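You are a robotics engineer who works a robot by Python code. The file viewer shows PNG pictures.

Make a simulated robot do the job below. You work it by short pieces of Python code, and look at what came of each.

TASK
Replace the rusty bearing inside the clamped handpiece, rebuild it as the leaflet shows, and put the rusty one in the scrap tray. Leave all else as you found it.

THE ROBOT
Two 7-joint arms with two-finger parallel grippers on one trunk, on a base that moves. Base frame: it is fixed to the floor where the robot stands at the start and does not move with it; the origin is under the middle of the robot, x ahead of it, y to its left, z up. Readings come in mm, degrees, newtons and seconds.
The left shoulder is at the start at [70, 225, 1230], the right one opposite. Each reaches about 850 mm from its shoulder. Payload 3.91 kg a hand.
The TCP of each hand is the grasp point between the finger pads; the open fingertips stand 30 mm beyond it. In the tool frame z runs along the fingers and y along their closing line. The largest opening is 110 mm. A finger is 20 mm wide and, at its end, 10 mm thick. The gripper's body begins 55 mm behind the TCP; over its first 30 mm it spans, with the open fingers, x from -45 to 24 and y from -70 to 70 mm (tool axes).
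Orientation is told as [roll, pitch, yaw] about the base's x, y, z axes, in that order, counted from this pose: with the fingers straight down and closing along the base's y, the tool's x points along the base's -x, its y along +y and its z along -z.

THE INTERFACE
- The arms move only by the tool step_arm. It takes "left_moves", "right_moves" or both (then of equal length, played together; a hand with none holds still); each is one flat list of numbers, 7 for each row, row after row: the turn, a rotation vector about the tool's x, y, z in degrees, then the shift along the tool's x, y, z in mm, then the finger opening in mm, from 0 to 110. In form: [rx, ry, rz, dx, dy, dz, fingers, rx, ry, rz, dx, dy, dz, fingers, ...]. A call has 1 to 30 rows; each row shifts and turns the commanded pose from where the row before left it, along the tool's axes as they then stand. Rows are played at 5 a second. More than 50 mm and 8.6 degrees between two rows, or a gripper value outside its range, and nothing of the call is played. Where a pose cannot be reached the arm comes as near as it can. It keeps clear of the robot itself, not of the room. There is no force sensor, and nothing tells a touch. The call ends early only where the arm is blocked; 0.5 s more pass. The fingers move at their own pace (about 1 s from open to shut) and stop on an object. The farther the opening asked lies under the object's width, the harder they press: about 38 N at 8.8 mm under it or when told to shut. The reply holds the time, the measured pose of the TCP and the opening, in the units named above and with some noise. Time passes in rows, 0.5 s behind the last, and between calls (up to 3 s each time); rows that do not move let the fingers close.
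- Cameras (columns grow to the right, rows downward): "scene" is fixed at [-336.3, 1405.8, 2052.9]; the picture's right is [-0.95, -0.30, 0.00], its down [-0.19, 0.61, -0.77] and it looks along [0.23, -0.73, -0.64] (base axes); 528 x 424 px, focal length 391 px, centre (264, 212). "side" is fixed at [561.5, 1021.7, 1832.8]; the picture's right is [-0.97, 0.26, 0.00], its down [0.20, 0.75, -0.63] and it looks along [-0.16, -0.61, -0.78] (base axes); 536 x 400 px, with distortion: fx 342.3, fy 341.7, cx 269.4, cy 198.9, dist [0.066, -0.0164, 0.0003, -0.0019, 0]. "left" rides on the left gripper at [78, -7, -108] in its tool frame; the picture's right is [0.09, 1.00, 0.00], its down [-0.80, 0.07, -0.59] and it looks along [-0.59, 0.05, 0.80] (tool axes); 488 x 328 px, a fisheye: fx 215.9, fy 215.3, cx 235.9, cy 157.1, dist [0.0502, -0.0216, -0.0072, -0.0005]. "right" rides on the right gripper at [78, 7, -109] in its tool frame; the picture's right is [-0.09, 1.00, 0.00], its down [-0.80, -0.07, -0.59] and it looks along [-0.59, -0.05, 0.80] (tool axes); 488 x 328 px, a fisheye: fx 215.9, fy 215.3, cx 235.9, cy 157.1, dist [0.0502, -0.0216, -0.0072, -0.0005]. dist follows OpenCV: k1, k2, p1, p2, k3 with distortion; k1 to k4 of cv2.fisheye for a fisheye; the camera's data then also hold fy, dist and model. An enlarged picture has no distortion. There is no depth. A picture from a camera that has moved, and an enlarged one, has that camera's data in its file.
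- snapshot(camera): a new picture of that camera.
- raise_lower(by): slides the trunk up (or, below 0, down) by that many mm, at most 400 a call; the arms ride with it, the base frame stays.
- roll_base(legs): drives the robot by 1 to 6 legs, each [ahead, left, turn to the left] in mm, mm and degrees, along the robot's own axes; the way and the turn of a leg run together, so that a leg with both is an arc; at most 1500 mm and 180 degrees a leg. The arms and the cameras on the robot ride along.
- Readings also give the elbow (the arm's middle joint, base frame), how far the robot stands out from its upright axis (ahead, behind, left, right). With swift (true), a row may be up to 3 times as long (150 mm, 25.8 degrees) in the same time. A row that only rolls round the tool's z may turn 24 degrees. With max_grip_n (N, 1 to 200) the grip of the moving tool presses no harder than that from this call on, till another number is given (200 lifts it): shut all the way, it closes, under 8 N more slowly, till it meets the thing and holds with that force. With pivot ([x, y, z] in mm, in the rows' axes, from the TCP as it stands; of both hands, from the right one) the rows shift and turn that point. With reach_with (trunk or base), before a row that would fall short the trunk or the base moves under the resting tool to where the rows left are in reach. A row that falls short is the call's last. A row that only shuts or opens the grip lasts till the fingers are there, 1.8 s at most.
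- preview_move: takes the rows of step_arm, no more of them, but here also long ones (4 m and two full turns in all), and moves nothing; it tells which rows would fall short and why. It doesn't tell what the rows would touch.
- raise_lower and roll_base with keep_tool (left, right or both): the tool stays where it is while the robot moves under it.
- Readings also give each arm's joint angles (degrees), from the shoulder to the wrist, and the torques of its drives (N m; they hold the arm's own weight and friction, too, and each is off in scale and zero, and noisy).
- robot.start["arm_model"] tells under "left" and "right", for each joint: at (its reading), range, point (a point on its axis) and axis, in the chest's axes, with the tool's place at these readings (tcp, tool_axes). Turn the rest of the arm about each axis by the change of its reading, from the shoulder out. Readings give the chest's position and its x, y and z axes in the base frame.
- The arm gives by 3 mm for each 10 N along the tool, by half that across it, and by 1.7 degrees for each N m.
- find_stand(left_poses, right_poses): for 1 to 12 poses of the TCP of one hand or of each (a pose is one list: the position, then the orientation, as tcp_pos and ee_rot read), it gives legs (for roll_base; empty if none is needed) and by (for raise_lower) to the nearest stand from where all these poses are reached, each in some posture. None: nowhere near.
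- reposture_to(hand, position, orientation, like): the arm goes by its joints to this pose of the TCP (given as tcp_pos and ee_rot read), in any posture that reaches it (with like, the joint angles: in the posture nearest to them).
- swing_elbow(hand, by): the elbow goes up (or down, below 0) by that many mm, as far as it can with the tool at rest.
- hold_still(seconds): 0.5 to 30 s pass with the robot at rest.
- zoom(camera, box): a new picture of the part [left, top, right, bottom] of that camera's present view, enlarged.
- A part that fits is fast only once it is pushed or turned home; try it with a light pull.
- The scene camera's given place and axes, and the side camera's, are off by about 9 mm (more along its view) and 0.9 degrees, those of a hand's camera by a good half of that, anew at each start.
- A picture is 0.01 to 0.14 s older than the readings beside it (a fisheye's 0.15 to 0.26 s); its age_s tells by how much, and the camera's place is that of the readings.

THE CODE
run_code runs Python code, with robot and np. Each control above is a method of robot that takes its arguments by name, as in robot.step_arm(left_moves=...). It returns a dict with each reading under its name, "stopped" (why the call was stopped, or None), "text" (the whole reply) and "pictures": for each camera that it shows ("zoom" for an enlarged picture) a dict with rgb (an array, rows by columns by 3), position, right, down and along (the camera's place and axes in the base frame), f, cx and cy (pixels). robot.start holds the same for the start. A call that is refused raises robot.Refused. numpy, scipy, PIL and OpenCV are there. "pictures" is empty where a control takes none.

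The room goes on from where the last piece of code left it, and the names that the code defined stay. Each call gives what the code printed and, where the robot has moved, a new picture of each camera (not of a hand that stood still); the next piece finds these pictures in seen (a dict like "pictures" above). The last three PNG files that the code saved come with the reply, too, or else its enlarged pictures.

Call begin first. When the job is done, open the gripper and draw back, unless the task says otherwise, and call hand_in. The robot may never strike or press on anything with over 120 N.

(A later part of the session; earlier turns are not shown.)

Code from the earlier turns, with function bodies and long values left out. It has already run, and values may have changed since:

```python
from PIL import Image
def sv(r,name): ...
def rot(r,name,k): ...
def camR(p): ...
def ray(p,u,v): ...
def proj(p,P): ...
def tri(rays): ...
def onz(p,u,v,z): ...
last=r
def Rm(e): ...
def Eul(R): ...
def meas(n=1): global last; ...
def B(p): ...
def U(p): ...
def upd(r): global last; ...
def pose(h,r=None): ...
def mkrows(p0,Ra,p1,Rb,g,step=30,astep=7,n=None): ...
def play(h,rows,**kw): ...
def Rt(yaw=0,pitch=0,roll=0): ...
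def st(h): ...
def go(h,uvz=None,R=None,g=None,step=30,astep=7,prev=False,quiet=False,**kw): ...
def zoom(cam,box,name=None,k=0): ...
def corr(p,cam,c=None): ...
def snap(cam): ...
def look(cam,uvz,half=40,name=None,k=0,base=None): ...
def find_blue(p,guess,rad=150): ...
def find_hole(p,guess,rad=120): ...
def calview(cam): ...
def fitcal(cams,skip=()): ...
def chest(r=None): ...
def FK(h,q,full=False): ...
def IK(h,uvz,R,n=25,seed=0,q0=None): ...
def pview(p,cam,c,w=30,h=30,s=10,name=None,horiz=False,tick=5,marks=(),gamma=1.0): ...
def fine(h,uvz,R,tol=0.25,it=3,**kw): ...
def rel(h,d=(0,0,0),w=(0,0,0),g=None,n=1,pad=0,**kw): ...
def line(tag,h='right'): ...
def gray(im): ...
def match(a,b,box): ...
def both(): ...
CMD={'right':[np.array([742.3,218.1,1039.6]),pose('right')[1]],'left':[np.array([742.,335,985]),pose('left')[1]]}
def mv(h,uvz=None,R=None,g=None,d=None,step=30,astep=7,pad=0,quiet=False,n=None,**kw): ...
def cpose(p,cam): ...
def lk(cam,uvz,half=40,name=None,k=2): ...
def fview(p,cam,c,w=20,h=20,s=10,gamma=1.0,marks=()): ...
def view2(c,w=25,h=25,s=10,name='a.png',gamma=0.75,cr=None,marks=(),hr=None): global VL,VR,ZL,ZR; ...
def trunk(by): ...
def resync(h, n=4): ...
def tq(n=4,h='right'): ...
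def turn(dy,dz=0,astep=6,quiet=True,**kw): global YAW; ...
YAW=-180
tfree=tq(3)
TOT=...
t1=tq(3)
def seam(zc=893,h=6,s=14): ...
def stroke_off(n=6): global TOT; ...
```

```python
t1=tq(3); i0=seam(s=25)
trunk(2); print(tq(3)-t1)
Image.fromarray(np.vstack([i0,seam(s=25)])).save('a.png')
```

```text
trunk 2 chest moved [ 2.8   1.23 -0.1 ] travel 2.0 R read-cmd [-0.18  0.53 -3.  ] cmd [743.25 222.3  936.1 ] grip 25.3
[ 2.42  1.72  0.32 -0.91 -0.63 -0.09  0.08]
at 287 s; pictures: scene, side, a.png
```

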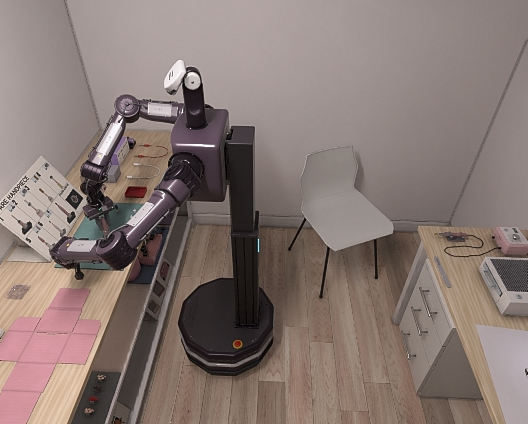

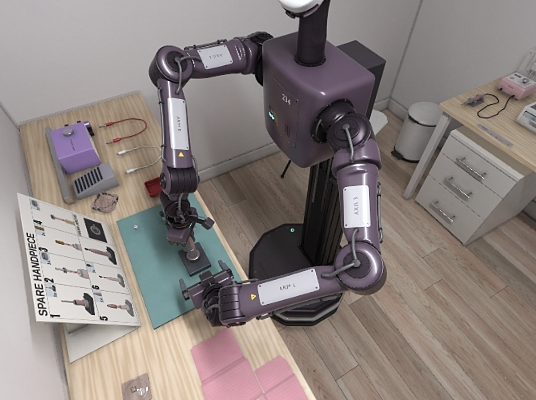

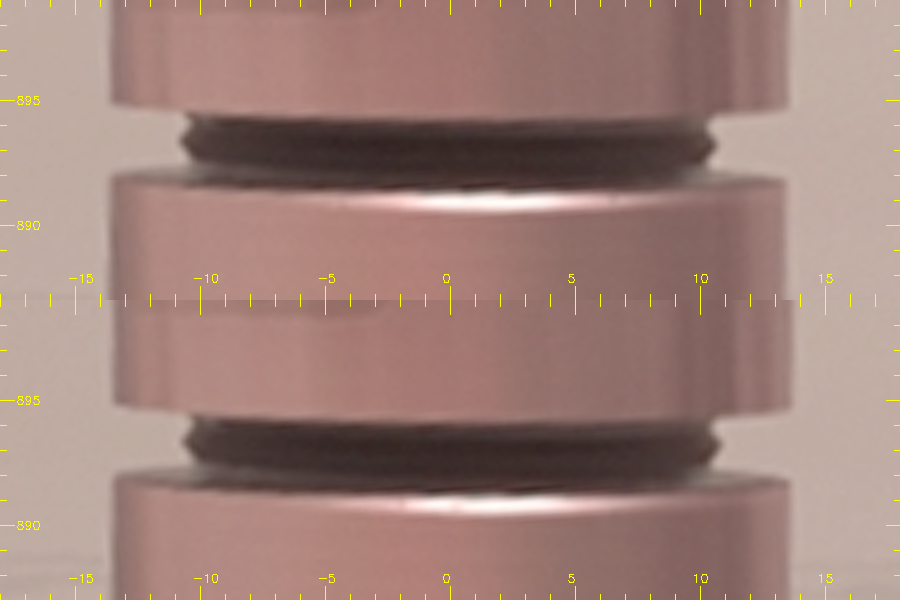

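```python
trunk(-2)
stroke_off()
t1=tq(3); i0=seam(s=25)
trunk(1.5); print(tq(3)-t1)
Image.fromarray(np.vstack([i0,seam(s=25)])).save('b.png')
```

```text
trunk -2 chest moved [-0.82  0.42 -0.7 ] travel -2.0 R read-cmd [-0.18  0.53 -1.  ] cmd [743.25 222.3  934.1 ] grip 25.3
right cmd [743.25 222.3  934.1 ] [  0.   0. -42.] read-cmd [ 0.63 -0.3  -2.9 ] [ 0.01 -0.14  0.  ] grip 38.5 chest z 1287.3
right cmd [743.25 222.3  934.1 ] [ 0.  0. 30.] read-cmd [ 0.27 -0.1  -1.2 ] [ 0.14 -0.04  0.4 ] grip 26.0 chest z 1284.1
[ 0.11  0.46 -0.18 -0.32 -0.14 -0.04 -0.01]
788 -282 [ 0.34  1.74 -0.7  -1.45  0.04 -0.22  0.03] 26.0
836 -234 [ 0.19  3.65 -3.29 -2.16 -0.56 -0.53 -0.04] 26.0
884 -186 [ 0.33  2.27 -1.61 -2.31  0.04 -0.15  0.02] 26.0
932 -138 [-0.63  2.32 -1.84 -1.71  0.16 -0.14  0.03] 26.0
980 -90 [ 0.1   2.28 -1.62 -1.94 -0.01 -0.15  0.  ] 26.0
1028 -42 [-0.89  2.49 -2.65 -1.91 -0.01 -0.07  0.02] 26.0
trunk 1.5 chest moved [ 0.32  0.02 -0.1 ] travel 2.0 R read-cmd [ 0.49 -0.47 -3.6 ] cmd [743.25 222.3  937.4 ] grip 26.0
[ 1.23  0.04  0.88 -0.38  0.07 -0.07 -0.01]
at 316 s; pictures: scene, side, a.png, b.png
```

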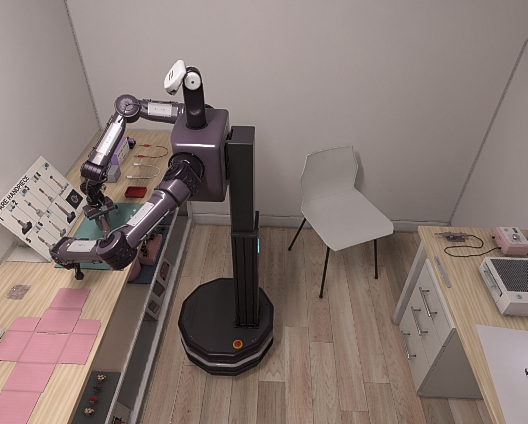

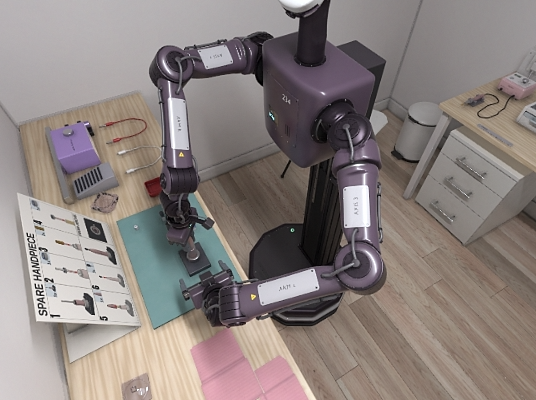

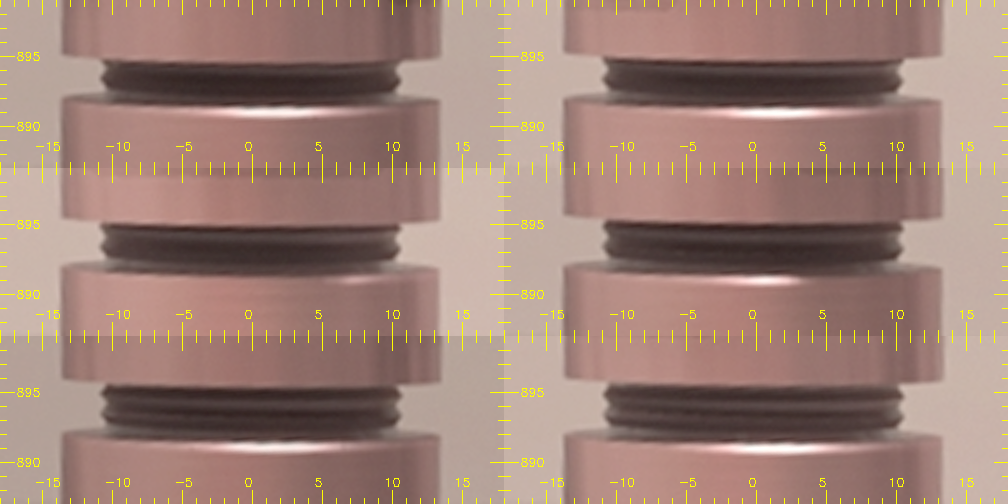

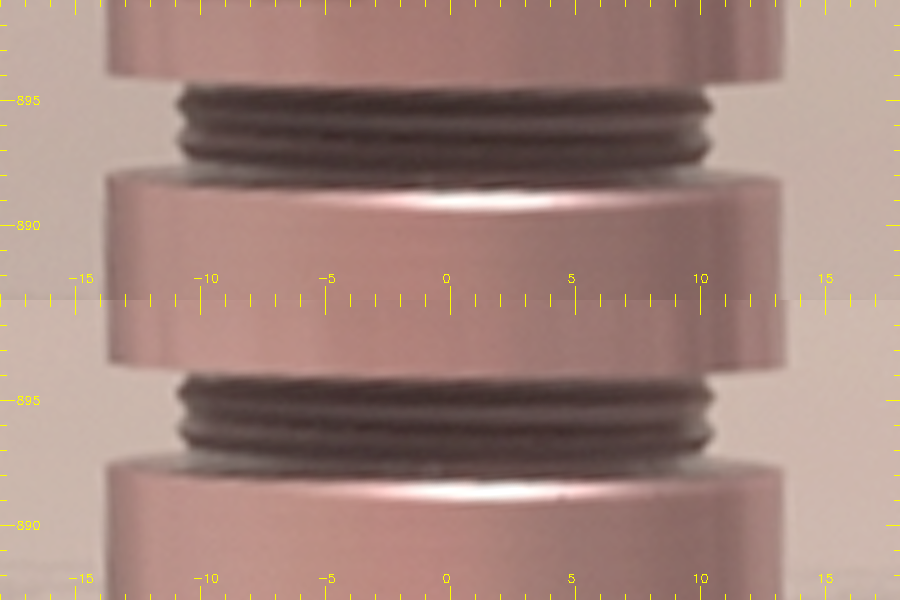

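```python
trunk(-1.5)
mv('right',g=38); meas(); mv('right',d=[0,0,-1.5])
turn(-328-YAW,astep=16); turn(4); tfree=tq(2)
mv('right',g=0,max_grip_n=35); print(tq(2)-tfree); ims=[]
for i in range(4):
    turn(36,0.15+(0.6 if i==0 else 0),astep=8); TOT+=36; print(TOT,YAW,tq(2)-tfree,last['right_grip_width']); ims.append(seam(895))
Image.fromarray(np.vstack([np.hstack(ims[i:i+2]) for i in range(0,4,2)])).save('a.png')
t1=tq(3); i0=seam(895,s=25)
trunk(1.5); print(tq(3)-t1)
Image.fromarray(np.vstack([i0,seam(895,s=25)])).save('b.png')
```

```text
trunk -1.5 chest moved [-0.34 -0.12  0.  ] travel -2.0 R read-cmd [ 0.49 -0.47 -2.1 ] cmd [743.25 222.3  935.9 ] grip 26.0
right cmd [743.25 222.3  935.9 ] [  0.   0. -42.] read-cmd [ 1.22  0.37 -3.9 ] [-0.14 -0.01 -0.1 ] grip 38.0 chest z 1288.3
right cmd [743.25 222.3  934.4 ] [  0.   0. -42.] read-cmd [ 1.32 -0.07 -2.3 ] [-0.14 -0.01 -0.1 ] grip 38.0 chest z 1288.4
right cmd [743.25 222.3  934.4 ] [ 0.  0. 36.] read-cmd [ 0.68  1.86 -0.9 ] [0.3 0.1 0.1] grip 25.7 chest z 1284.4
[ 0.34  1.75 -0.51 -0.92 -0.39 -0.26 -0.03]
1064 -288 [-0.5   3.44 -2.55 -1.23 -1.23 -0.3  -0.01] 25.6
1100 -252 [-0.23  3.32 -2.22 -2.13 -0.41 -0.52  0.  ] 25.6
1136 -216 [-0.03  4.14 -2.99 -2.44 -0.32 -0.55 -0.02] 25.6
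1172 -180 [-0.11  4.15 -3.32 -3.07 -0.45 -0.6  -0.02] 25.6
trunk 1.5 chest moved [ 0.55 -0.66  2.9 ] travel 2.0 R read-cmd [-1.26 -0.84 -3.5 ] cmd [743.25 222.3  937.1 ] grip 25.6
[ 0.55 -0.43  0.88  0.34  0.28  0.13 -0.02]
at 343 s; pictures: scene, right, side, a.png, b.png
```

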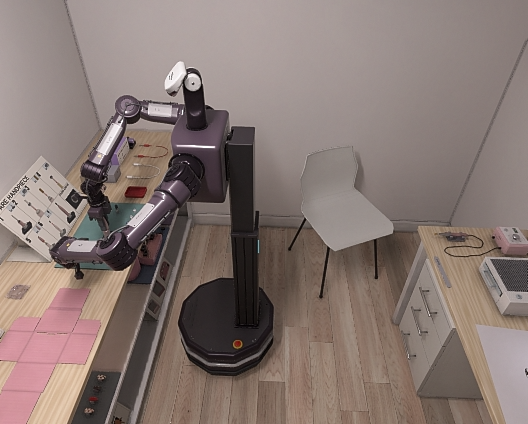

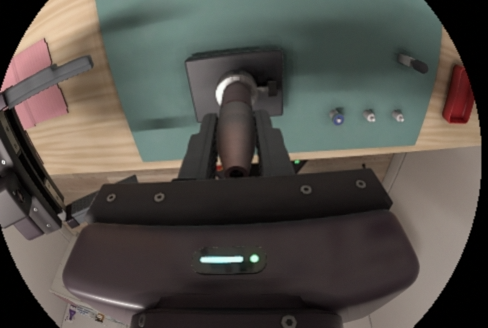

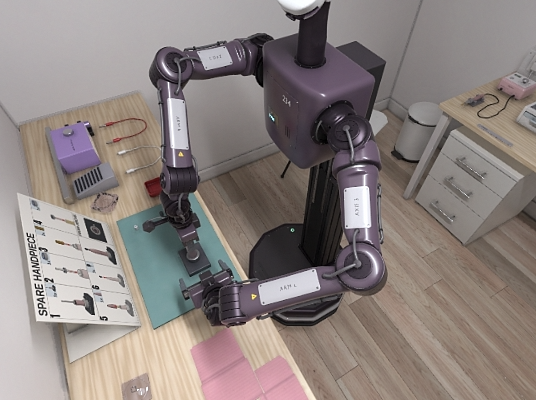

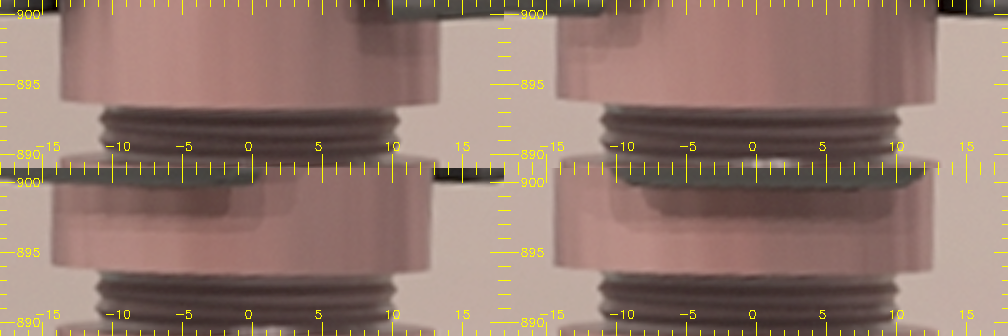

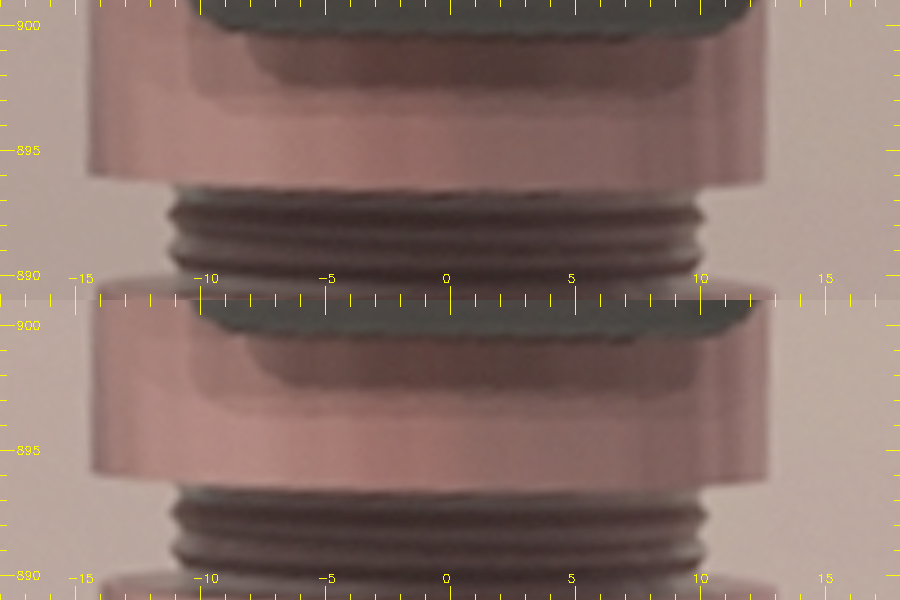

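```python
mv('right',g=38); meas(); tfree=tq(4); print(tfree)
def vw(z,w=25,h=25,s=10,name='a.png',zr=None,**kw):
    c=CMD['right'][0]; view2([c[0],c[1],z],w,h,s,name,cr=[c[0],c[1],z if zr is None else zr],**kw)
vw(900)
print(U(pose('left')[0])-CMD['left'][0],last['trunk travel left (down, up)'])
```

```text
right cmd [743.25 222.3  937.1 ] [   0.    0. -180.] read-cmd [ 1.35 -1.52 -3.4 ] [0.  0.  0.1] grip 38.2 chest z 1282.9
[12.97  2.91  6.1  -2.02 -0.07  0.    0.06]
eL [-1. -0.  0.] eR [0.08 1.   0.  ]
[ 1.9  -1.83  2.3 ] [-779.0, 161.0]
at 346 s; pictures: scene, right, side, a.png
```

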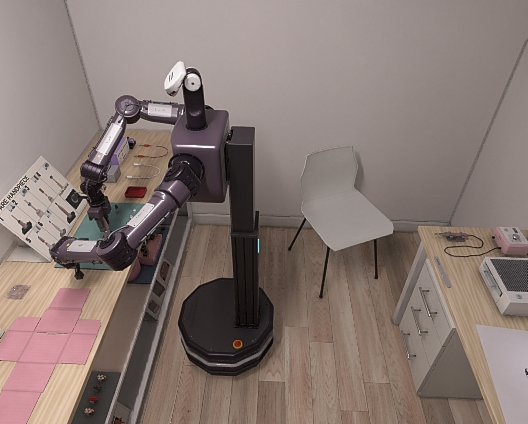

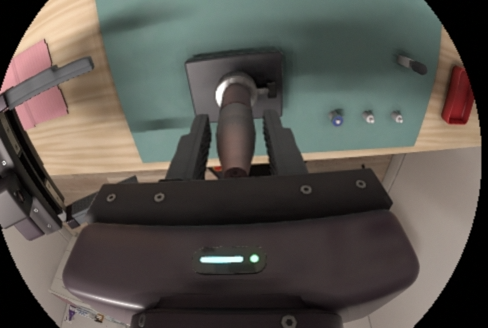

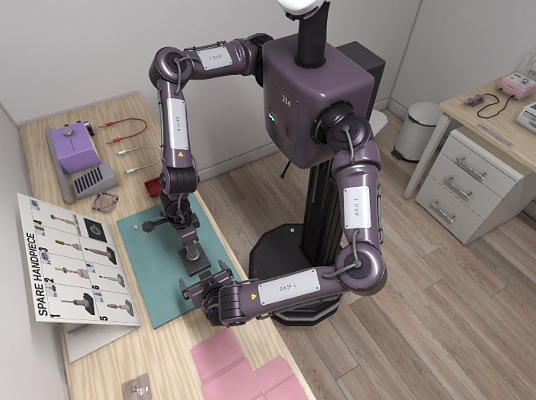

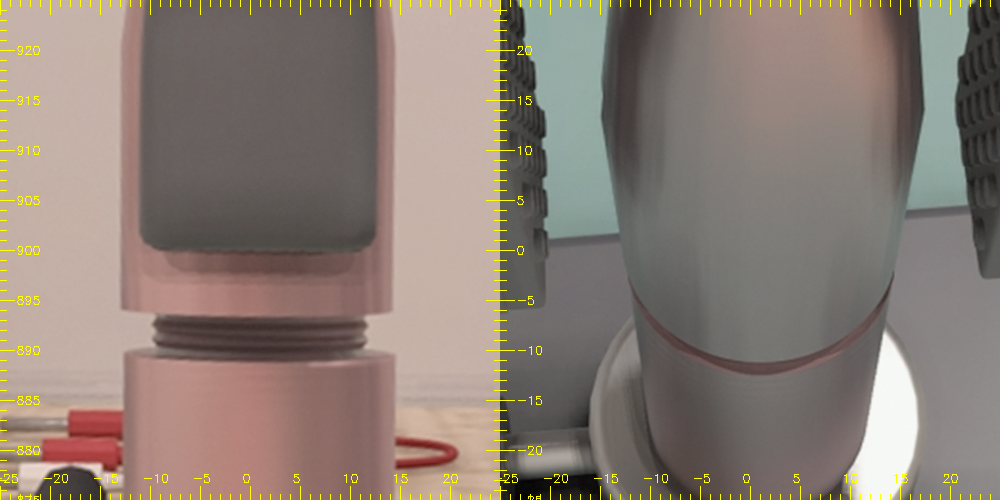

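```python
CMD['left'][0][2]+=2.4; CMD['right'][0][2]-=3.4
mv('right',d=[-0.2,0.6,0]); tfree=tq(3)
mv('right',g=0,max_grip_n=25); print(tq(3)-tfree)
mv('right',d=[0,0,3],n=3); print(tq(3)-tfree)
vw(900)
```

```text
right cmd [743.05 222.9  933.7 ] [   0.    0. -180.] read-cmd [-0.03 -0.26 -0.1 ] [ 0.2 -0.1  0.1] grip 38.2 chest z 1282.9
right cmd [743.05 222.9  933.7 ] [   0.    0. -180.] read-cmd [ 0.45 -0.39  0.4 ] [-0.1 -0.4  0.2] grip 25.6 chest z 1282.9
[ 0.63 -0.08  0.08 -0.21  0.27 -0.08  0.04]
right cmd [743.05 222.9  936.7 ] [   0.    0. -180.] read-cmd [ 0.21 -0.12 -0.2 ] [-0.1 -0.4  0.2] grip 25.6 chest z 1282.9
[ 0.13  0.14 -0.06  0.11 -0.02 -0.    0.02]
eL [-1. -0.  0.] eR [0.08 1.   0.  ]
at 354 s; pictures: scene, right, side, a.png
```

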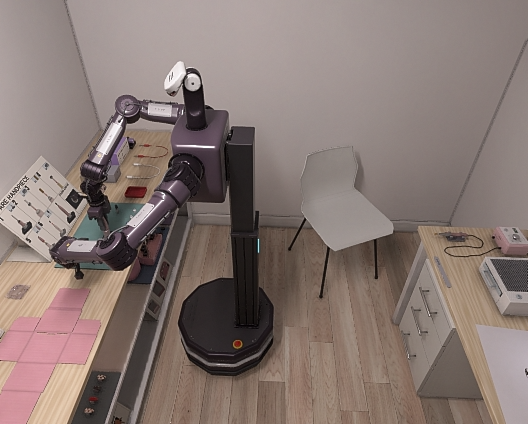

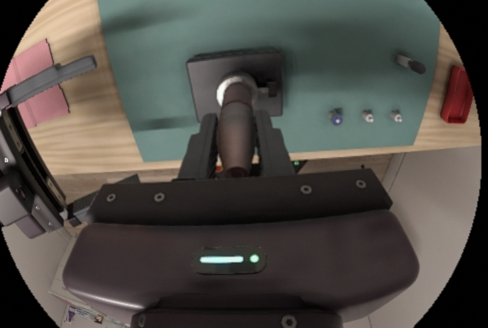

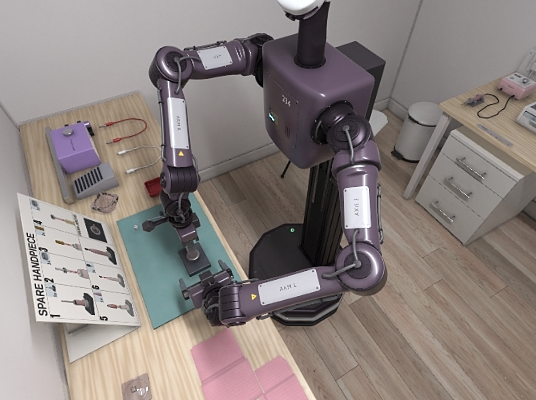

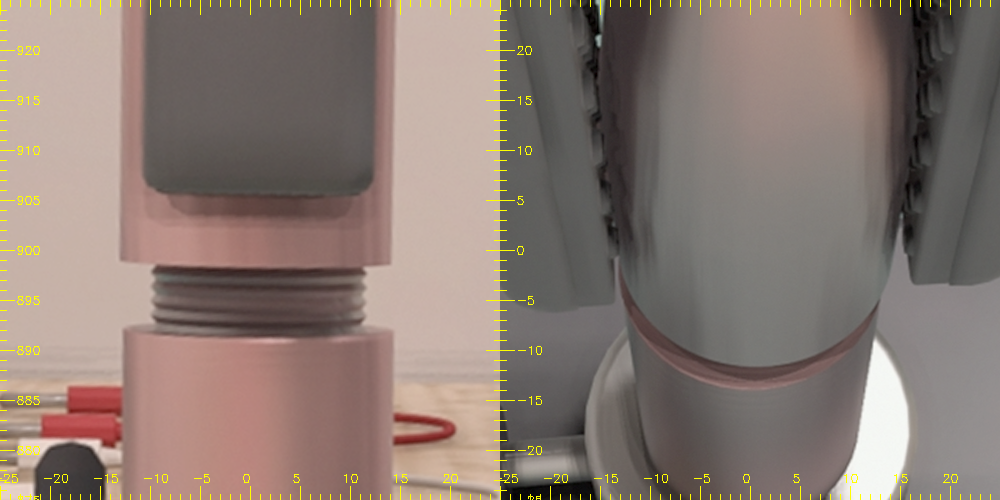

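```python
trunk(12); print(tq(2)-tfree)
vw(905,name='b.png')
trunk(25); print(tq(2)-tfree)
vw(920,h=35,name='a.png')
```

```text
trunk 12 chest moved [-0.33  0.71 10.9 ] travel 12.0 R read-cmd [-0.12  0.18  0.6 ] cmd [743.05 222.9  948.7 ] grip 25.6
[ 0.29 -0.01 -0.11 -0.1  -0.02  0.01  0.06]
eL [-1. -0.  0.] eR [0.08 1.   0.  ]
trunk 25 chest moved [ 0.3  -1.22 25.6 ] travel 25.0 R read-cmd [-1.08  1.26 -0.1 ] cmd [743.05 222.9  973.7 ] grip 25.6
[ 0.17  0.34 -0.01  0.11 -0.    0.02  0.03]
eL [-1. -0.  0.] eR [0.08 1.   0.  ]
at 360 s; pictures: scene, right, left, side, b.png, a.png
```

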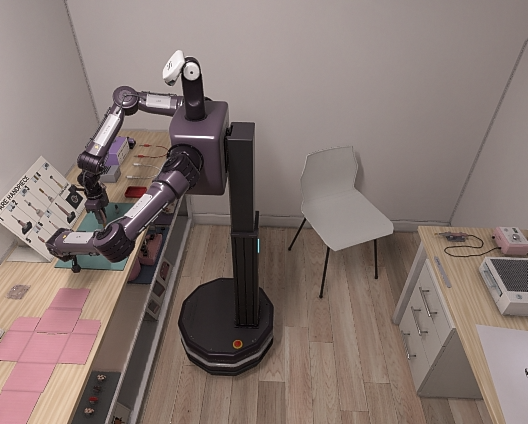

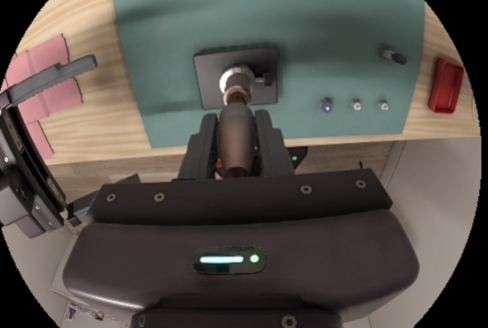

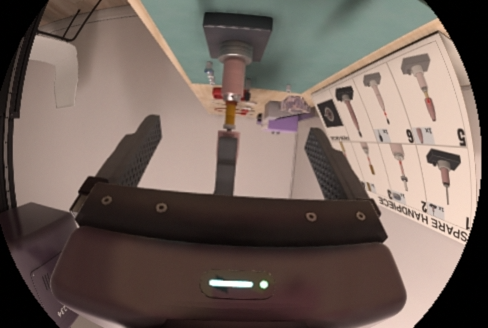

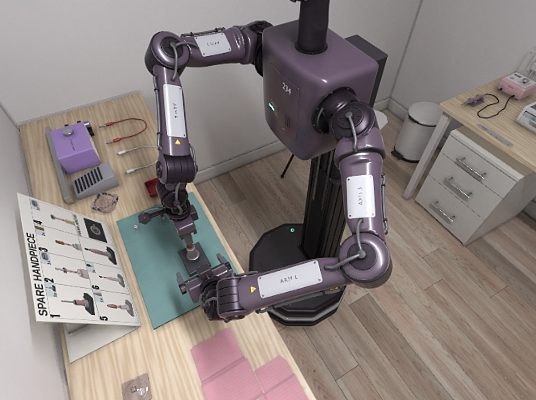

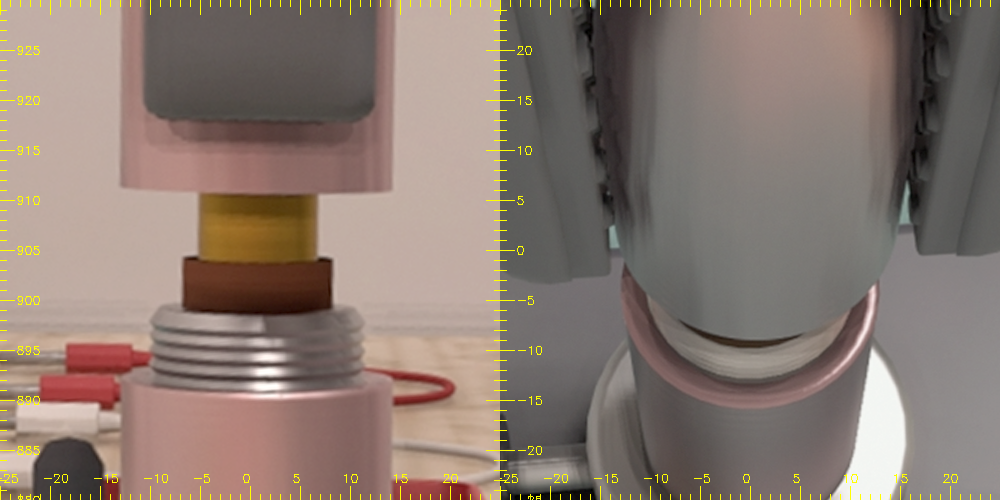

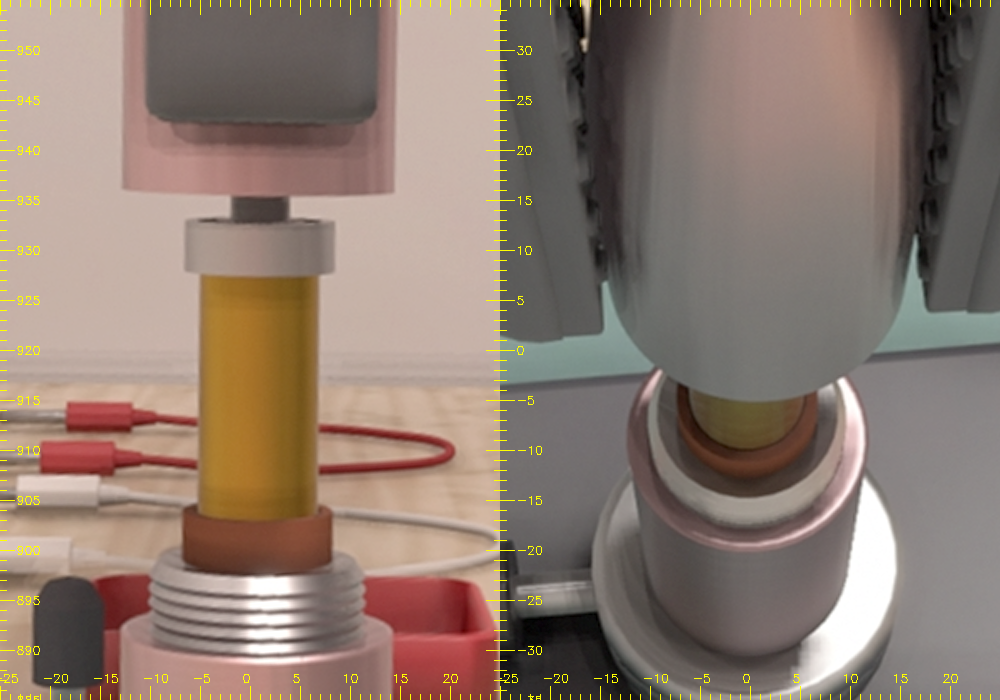

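```python
trunk(40)
vw(950,h=35,name='b.png')
mv('right',[790,115,1013.7])
trunk(-77)
mv('left',[795,350,900],Rt(-90,-54))
mv('right',[790,115,860],step=20)
vw(815,h=25,name='a.png')
```

```text
trunk 40 chest moved [ 0.19 -0.05 38.6 ] travel 40.0 R read-cmd [ 0.06 -0.28  1.5 ] cmd [ 743.05  222.9  1013.7 ] grip 25.6
eL [-1. -0.  0.] eR [0.08 1.   0.  ]
right cmd [ 790.   115.  1013.7] [   0.    0. -180.] read-cmd [-0.03 -1.45  0.5 ] [ 0.  -0.3  0.1] grip 25.6 chest z 1360.3
trunk -77 chest moved [ -0.51  -0.38 -78.2 ] travel -77.0 R read-cmd [-0.01 -1.76  0.2 ] cmd [790.  115.  936.7] grip 25.6
left cmd [795. 350. 900.] [ -0. -54. -90.] read-cmd [ 2.03 -1.86 -0.6 ] [-0.1   0.12 -0.06] grip 109.8 chest z 1283.3
right cmd [790. 115. 860.] [   0.    0. -180.] read-cmd [ 1.08 -0.39 -1.6 ] [-0.1 -0.3  0.2] grip 25.6 chest z 1283.0
eL [-1.    0.01  0.  ] eR [0.08 1.   0.  ]
at 368 s; pictures: scene, right, left, side, b.png, a.png
```

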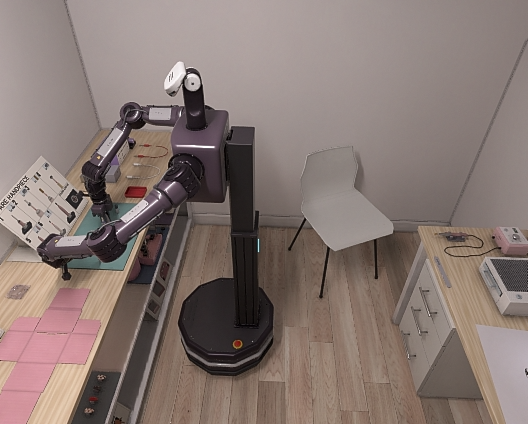

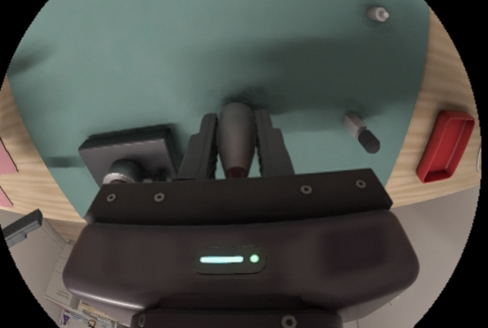

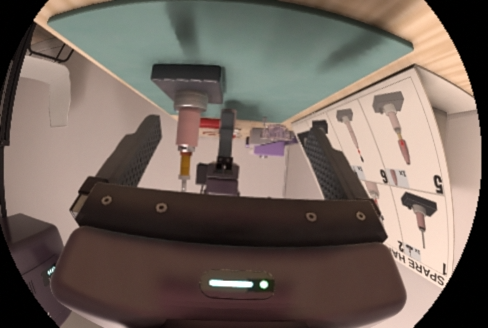

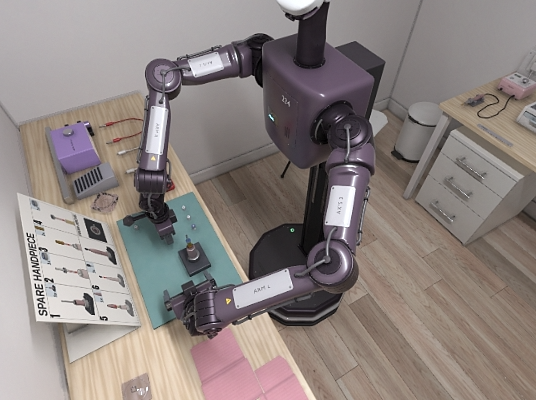

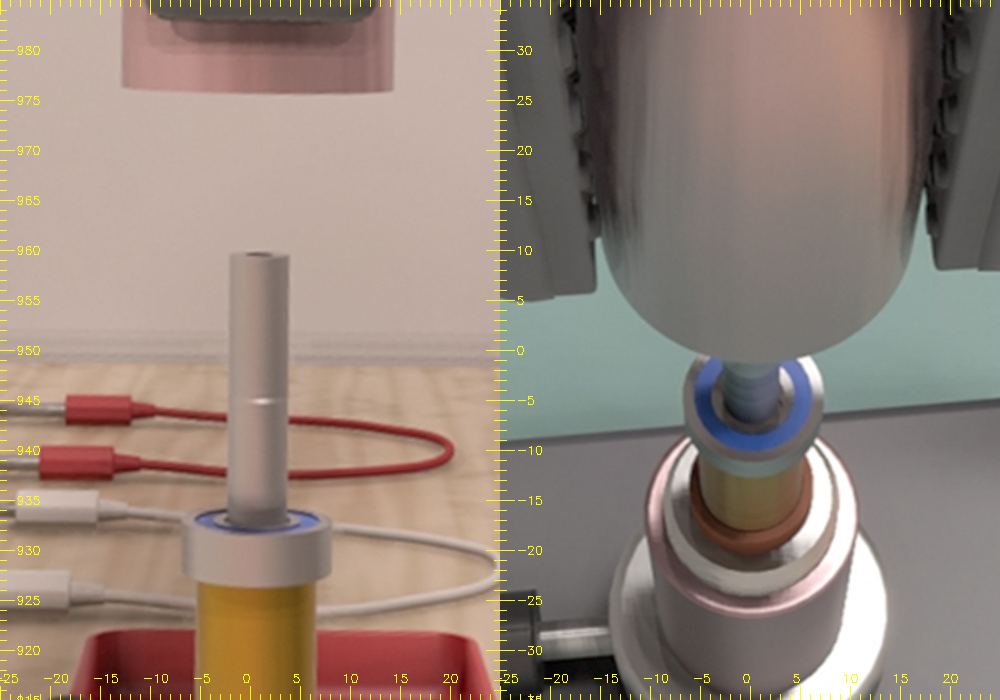

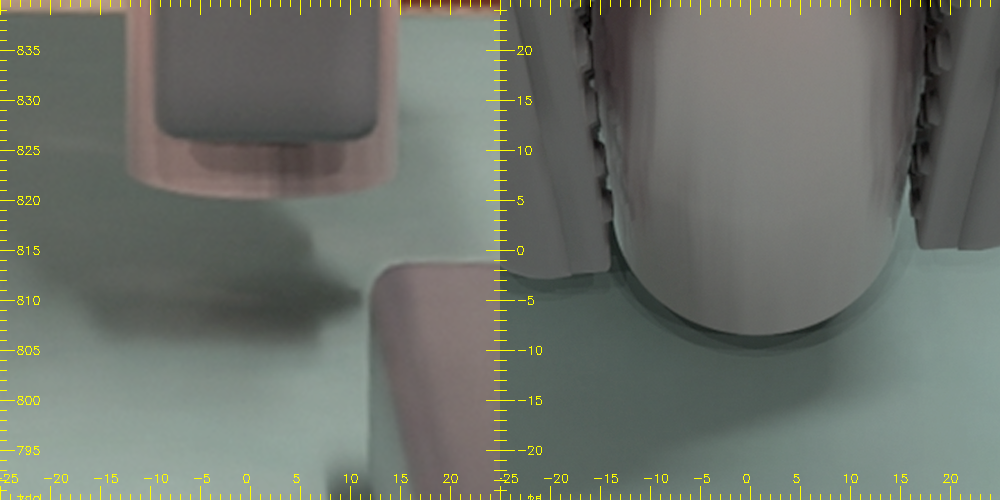

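```python
def jac(h):
    q=np.array(last[h+'_joint angles']); p0=FK(h,q)[0]; J=[]
    for i in range(7):
        dq=np.zeros(7); dq[i]=0.1; J.append(U(FK(h,q+dq)[0]-p0)/np.radians(0.1)/1000)
    return np.array(J)
SIG=np.array([.35,.4,.35,.2,.08,.08,.05])
def force(dt,h='right'):
    J=jac(h); return -np.linalg.lstsq(J/SIG[:,None],dt/SIG,rcond=None)[0]   # force of the room on the tool (u,v,z)
mv('right',[790,115,848],step=6); t0=tq(4); ims=[]
for i in range(10):
    mv('right',d=[0,0,-1],quiet=True); F=force(tq(3)-t0); print(CMD['right'][0][2],F)
    if F[2]>2.5: break
vw(812,h=20,name='a.png')
```

```text
right cmd [790. 115. 848.] [   0.    0. -180.] read-cmd [-0.32 -1.37 -0.3 ] [-0.1 -0.2  0.2] grip 25.6 chest z 1282.4
847.0 [-0.07 -0.05  0.14]
846.0 [-0.01  0.04  0.41]
845.0 [ 0.01  0.1  -0.  ]
844.0 [0.03 0.16 2.37]
843.0 [1.   1.93 3.62]
eL [-1.    0.01  0.  ] eR [0.08 1.   0.  ]
at 381 s; pictures: scene, right, side, a.png
```

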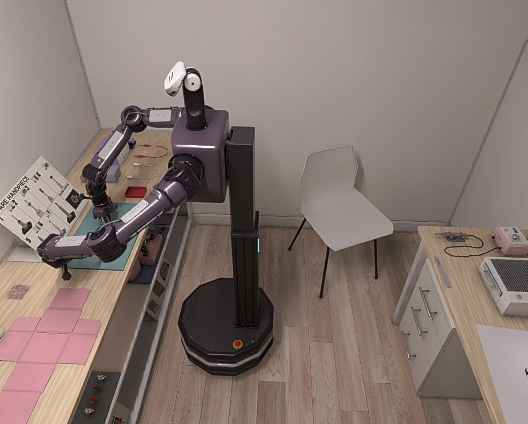

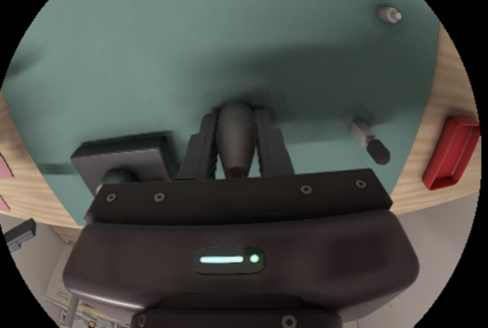

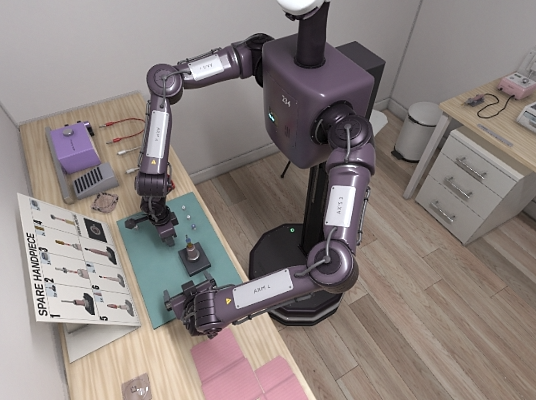

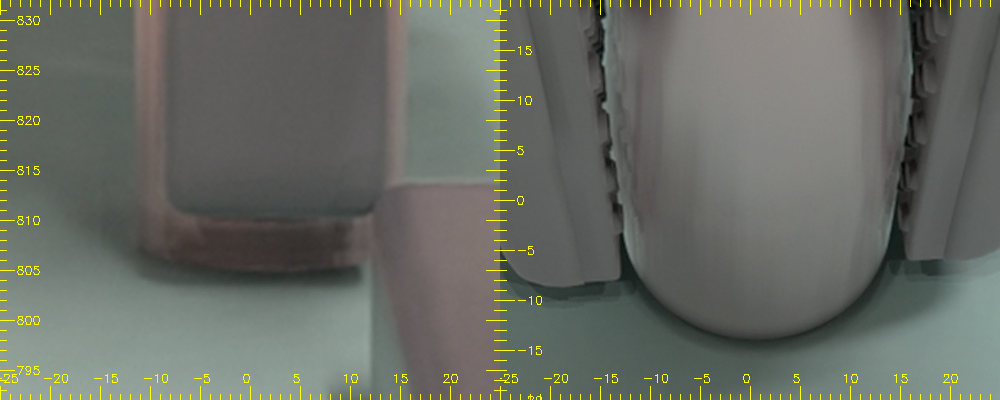

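```python
mv('right',d=[0,0,1]); NOSEP=CMD['right'][0].copy()
mv('right',g=40); meas()
mv('right',d=[0,0,75],step=15)
view2([790,115,840],w=25,h=40,s=8,name='b.png')
mv('right',[790,115,1010],g=26)
mv('left',[743,345,935],Rt(-90,-58))
mv('right',[743.0,222.9,1010])
mv('right',[743.0,222.9,968],step=12)
vw(935,w=20,h=25,s=12)
```

```text
right cmd [790. 115. 844.] [   0.    0. -180.] read-cmd [-0.54 -1.41  0.9 ] [ 0.  -0.2  0.2] grip 25.6 chest z 1282.4
right cmd [790. 115. 844.] [   0.    0. -180.] read-cmd [-0.56 -1.51 -0.  ] [ 0.  -0.1  0.1] grip 39.5 chest z 1282.4
right cmd [790. 115. 919.] [   0.    0. -180.] read-cmd [-0.41 -1.34 -1.8 ] [ 0.1 -0.2  0.1] grip 39.5 chest z 1282.4
eL [-1.    0.01  0.  ] eR [0.08 1.   0.  ]
right cmd [ 790.  115. 1010.] [   0.    0. -180.] read-cmd [0.7  0.95 0.2 ] [-0.  -0.2 -0. ] grip 30.9 chest z 1282.4
left cmd [743. 345. 935.] [ -0. -58. -90.] read-cmd [ 3.31 -1.85 -0.8 ] [ 0.   -0.05  0.18] grip 109.8 chest z 1282.4
right cmd [ 743.   222.9 1010. ] [   0.    0. -180.] read-cmd [ 1.73 -3.19 -0.  ] [-0.  -0.1 -0. ] grip 25.8 chest z 1282.1
right cmd [743.  222.9 968. ] [   0.    0. -180.] read-cmd [ 0.06 -0.89  0.3 ] [-0.1 -0.1  0.2] grip 25.8 chest z 1282.2
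eL [-1.   -0.01  0.  ] eR [0.08 1.   0.  ]
at 391 s; pictures: scene, right, left, side, b.png, a.png
```

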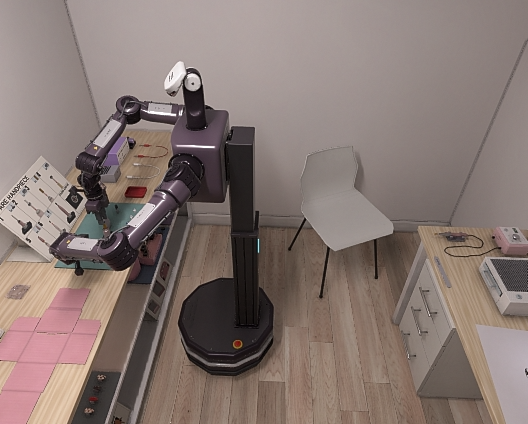

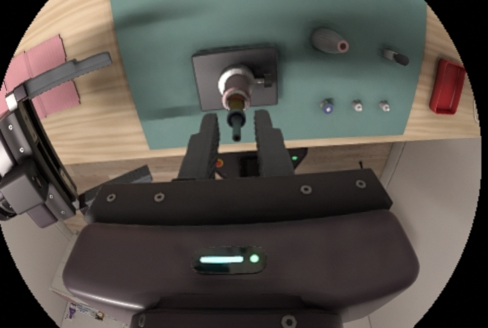

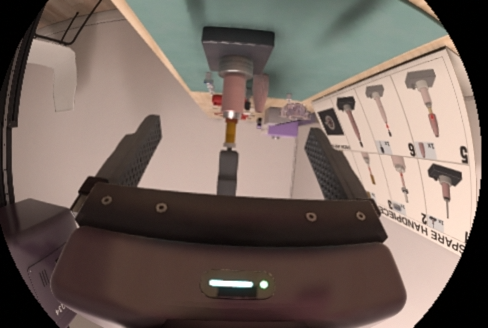

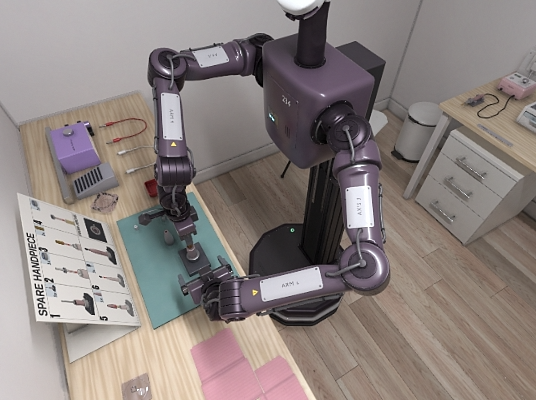

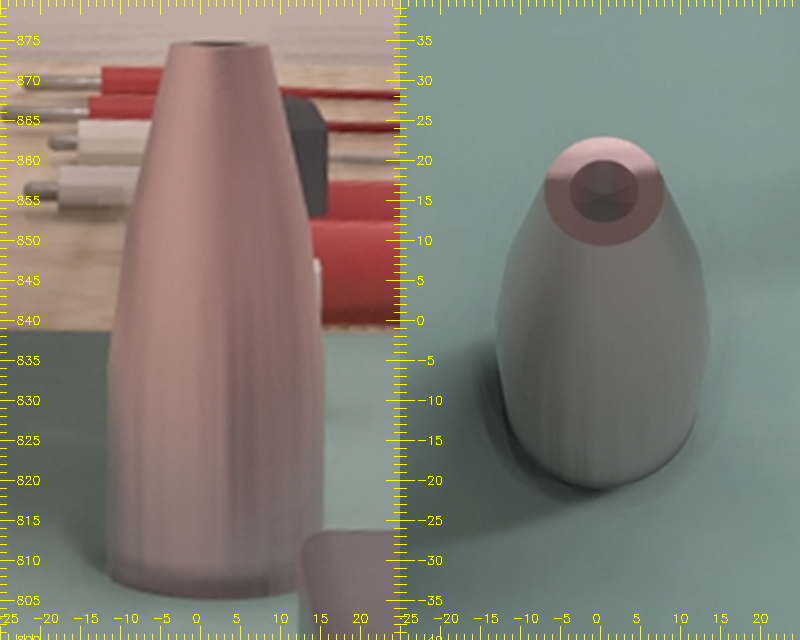

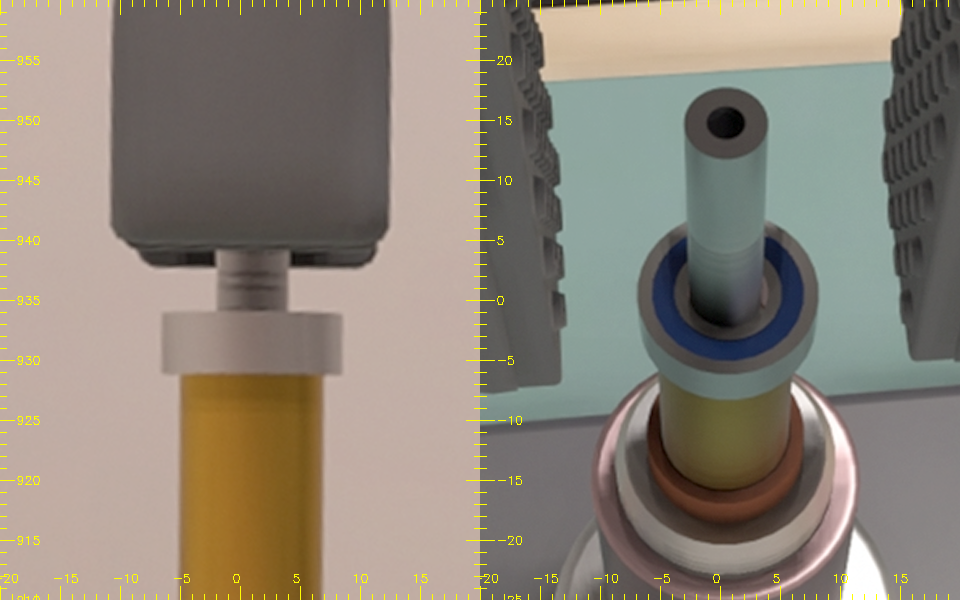

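```python
trunk(-8.5)
vw(932,w=16,h=14,s=15,name='b.png'); t0=tq(3)
mv('right',g=0,max_grip_n=15); print(force(tq(3)-t0))
trunk(4); print(force(tq(3)-t0))
vw(934,w=16,h=14,s=15,name='a.png')
```

```text
trunk -8.5 chest moved [-1.75 -0.37 -4.5 ] travel -9.0 R read-cmd [-0.24 -1.23 -0.5 ] cmd [743.  222.9 959.5] grip 25.8
eL [-1.   -0.01  0.  ] eR [0.08 1.   0.  ]
right cmd [743.  222.9 959.5] [   0.    0. -180.] read-cmd [-0.04 -1.28 -0.6 ] [-0.  -0.5 -0.1] grip 14.2 chest z 1277.5
[ 1.83  0.16 -0.09]
trunk 4 chest moved [0. 0. 0.] travel 4.0 R read-cmd [ 0.62 -0.73 -1.1 ] cmd [743.  222.9 963.5] grip 14.2
[ 2.1  -0.03 -0.19]
eL [-1.   -0.01  0.  ] eR [0.08 1.   0.  ]
at 401 s; pictures: scene, right, left, side, b.png, a.png
```

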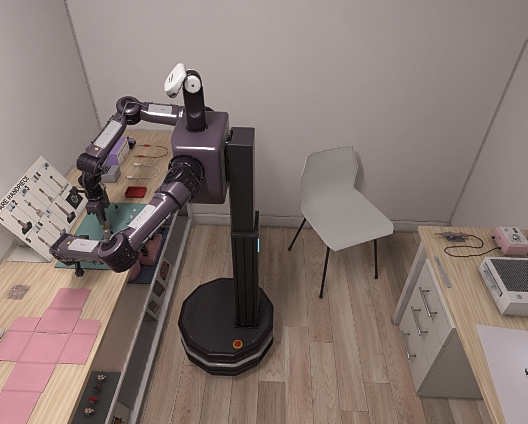

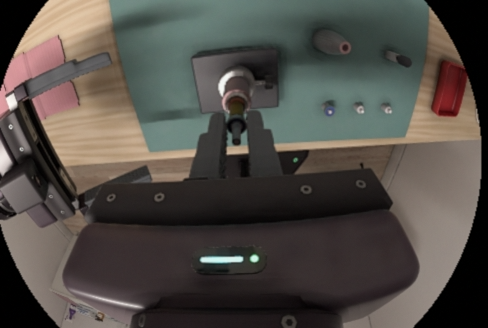

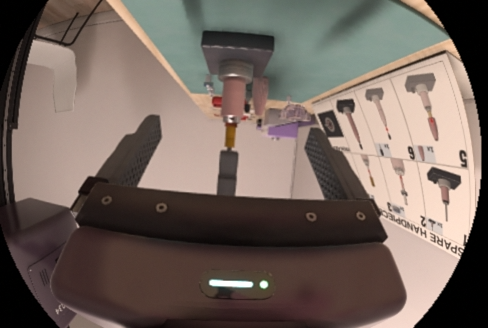

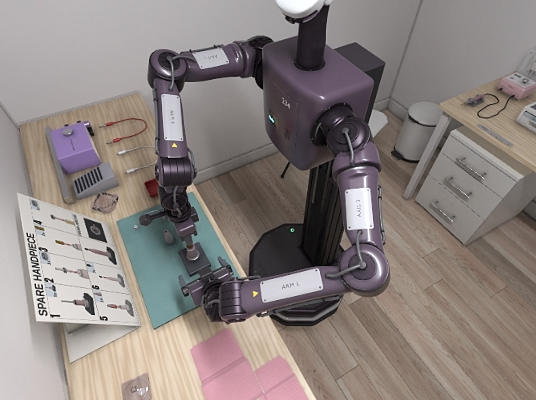

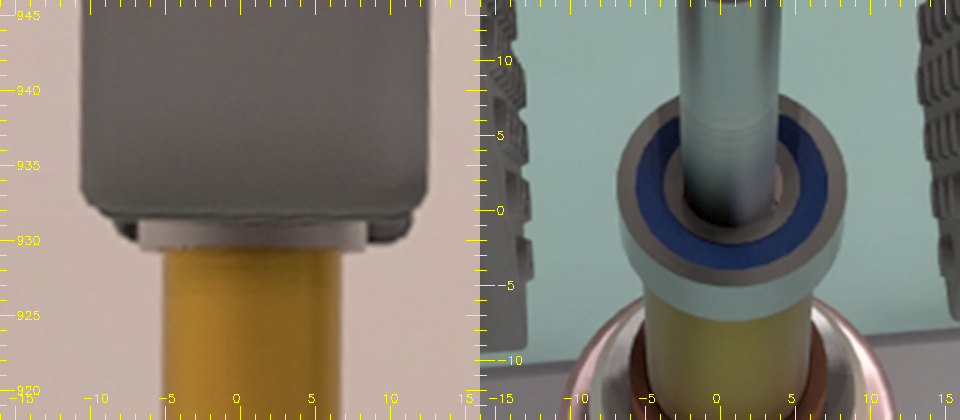

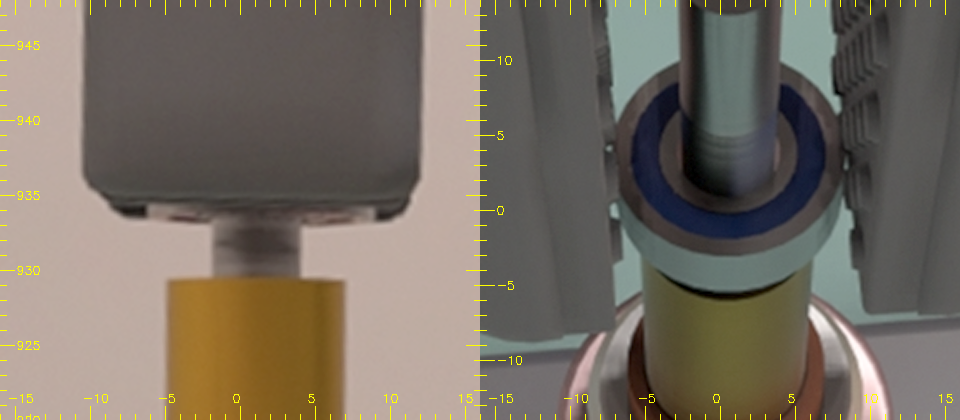

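```python
mv('right',d=[0.4,0,0]); print(force(tq(3)-t0))
trunk(12); print(force(tq(3)-t0))
vw(946,w=16,h=14,s=15,name='b.png')
trunk(19); print(force(tq(3)-t0))
vw(962,w=16,h=14,s=15,name='a.png')
```

```text
right cmd [743.4 222.9 963.5] [   0.    0. -180.] read-cmd [ 0.34 -0.66 -1.  ] [ 0.1 -0.5  0.1] grip 14.2 chest z 1277.5
[ 0.12 -0.09  0.5 ]
trunk 12 chest moved [ 0.47 -0.95 13.2 ] travel 12.0 R read-cmd [ 1.48 -0.64  0.6 ] cmd [743.4 222.9 975.5] grip 14.2
[0.17 0.01 0.02]
eL [-1.   -0.01  0.  ] eR [0.08 1.   0.  ]
trunk 19 chest moved [-0.26  0.59 19.2 ] travel 19.0 R read-cmd [ 0.51 -0.39 -0.2 ] cmd [743.4 222.9 994.5] grip 14.2
[ 0.23  0.   -0.08]
eL [-1.   -0.01  0.  ] eR [0.08 1.   0.  ]
at 409 s; pictures: scene, right, left, side, b.png, a.png
```

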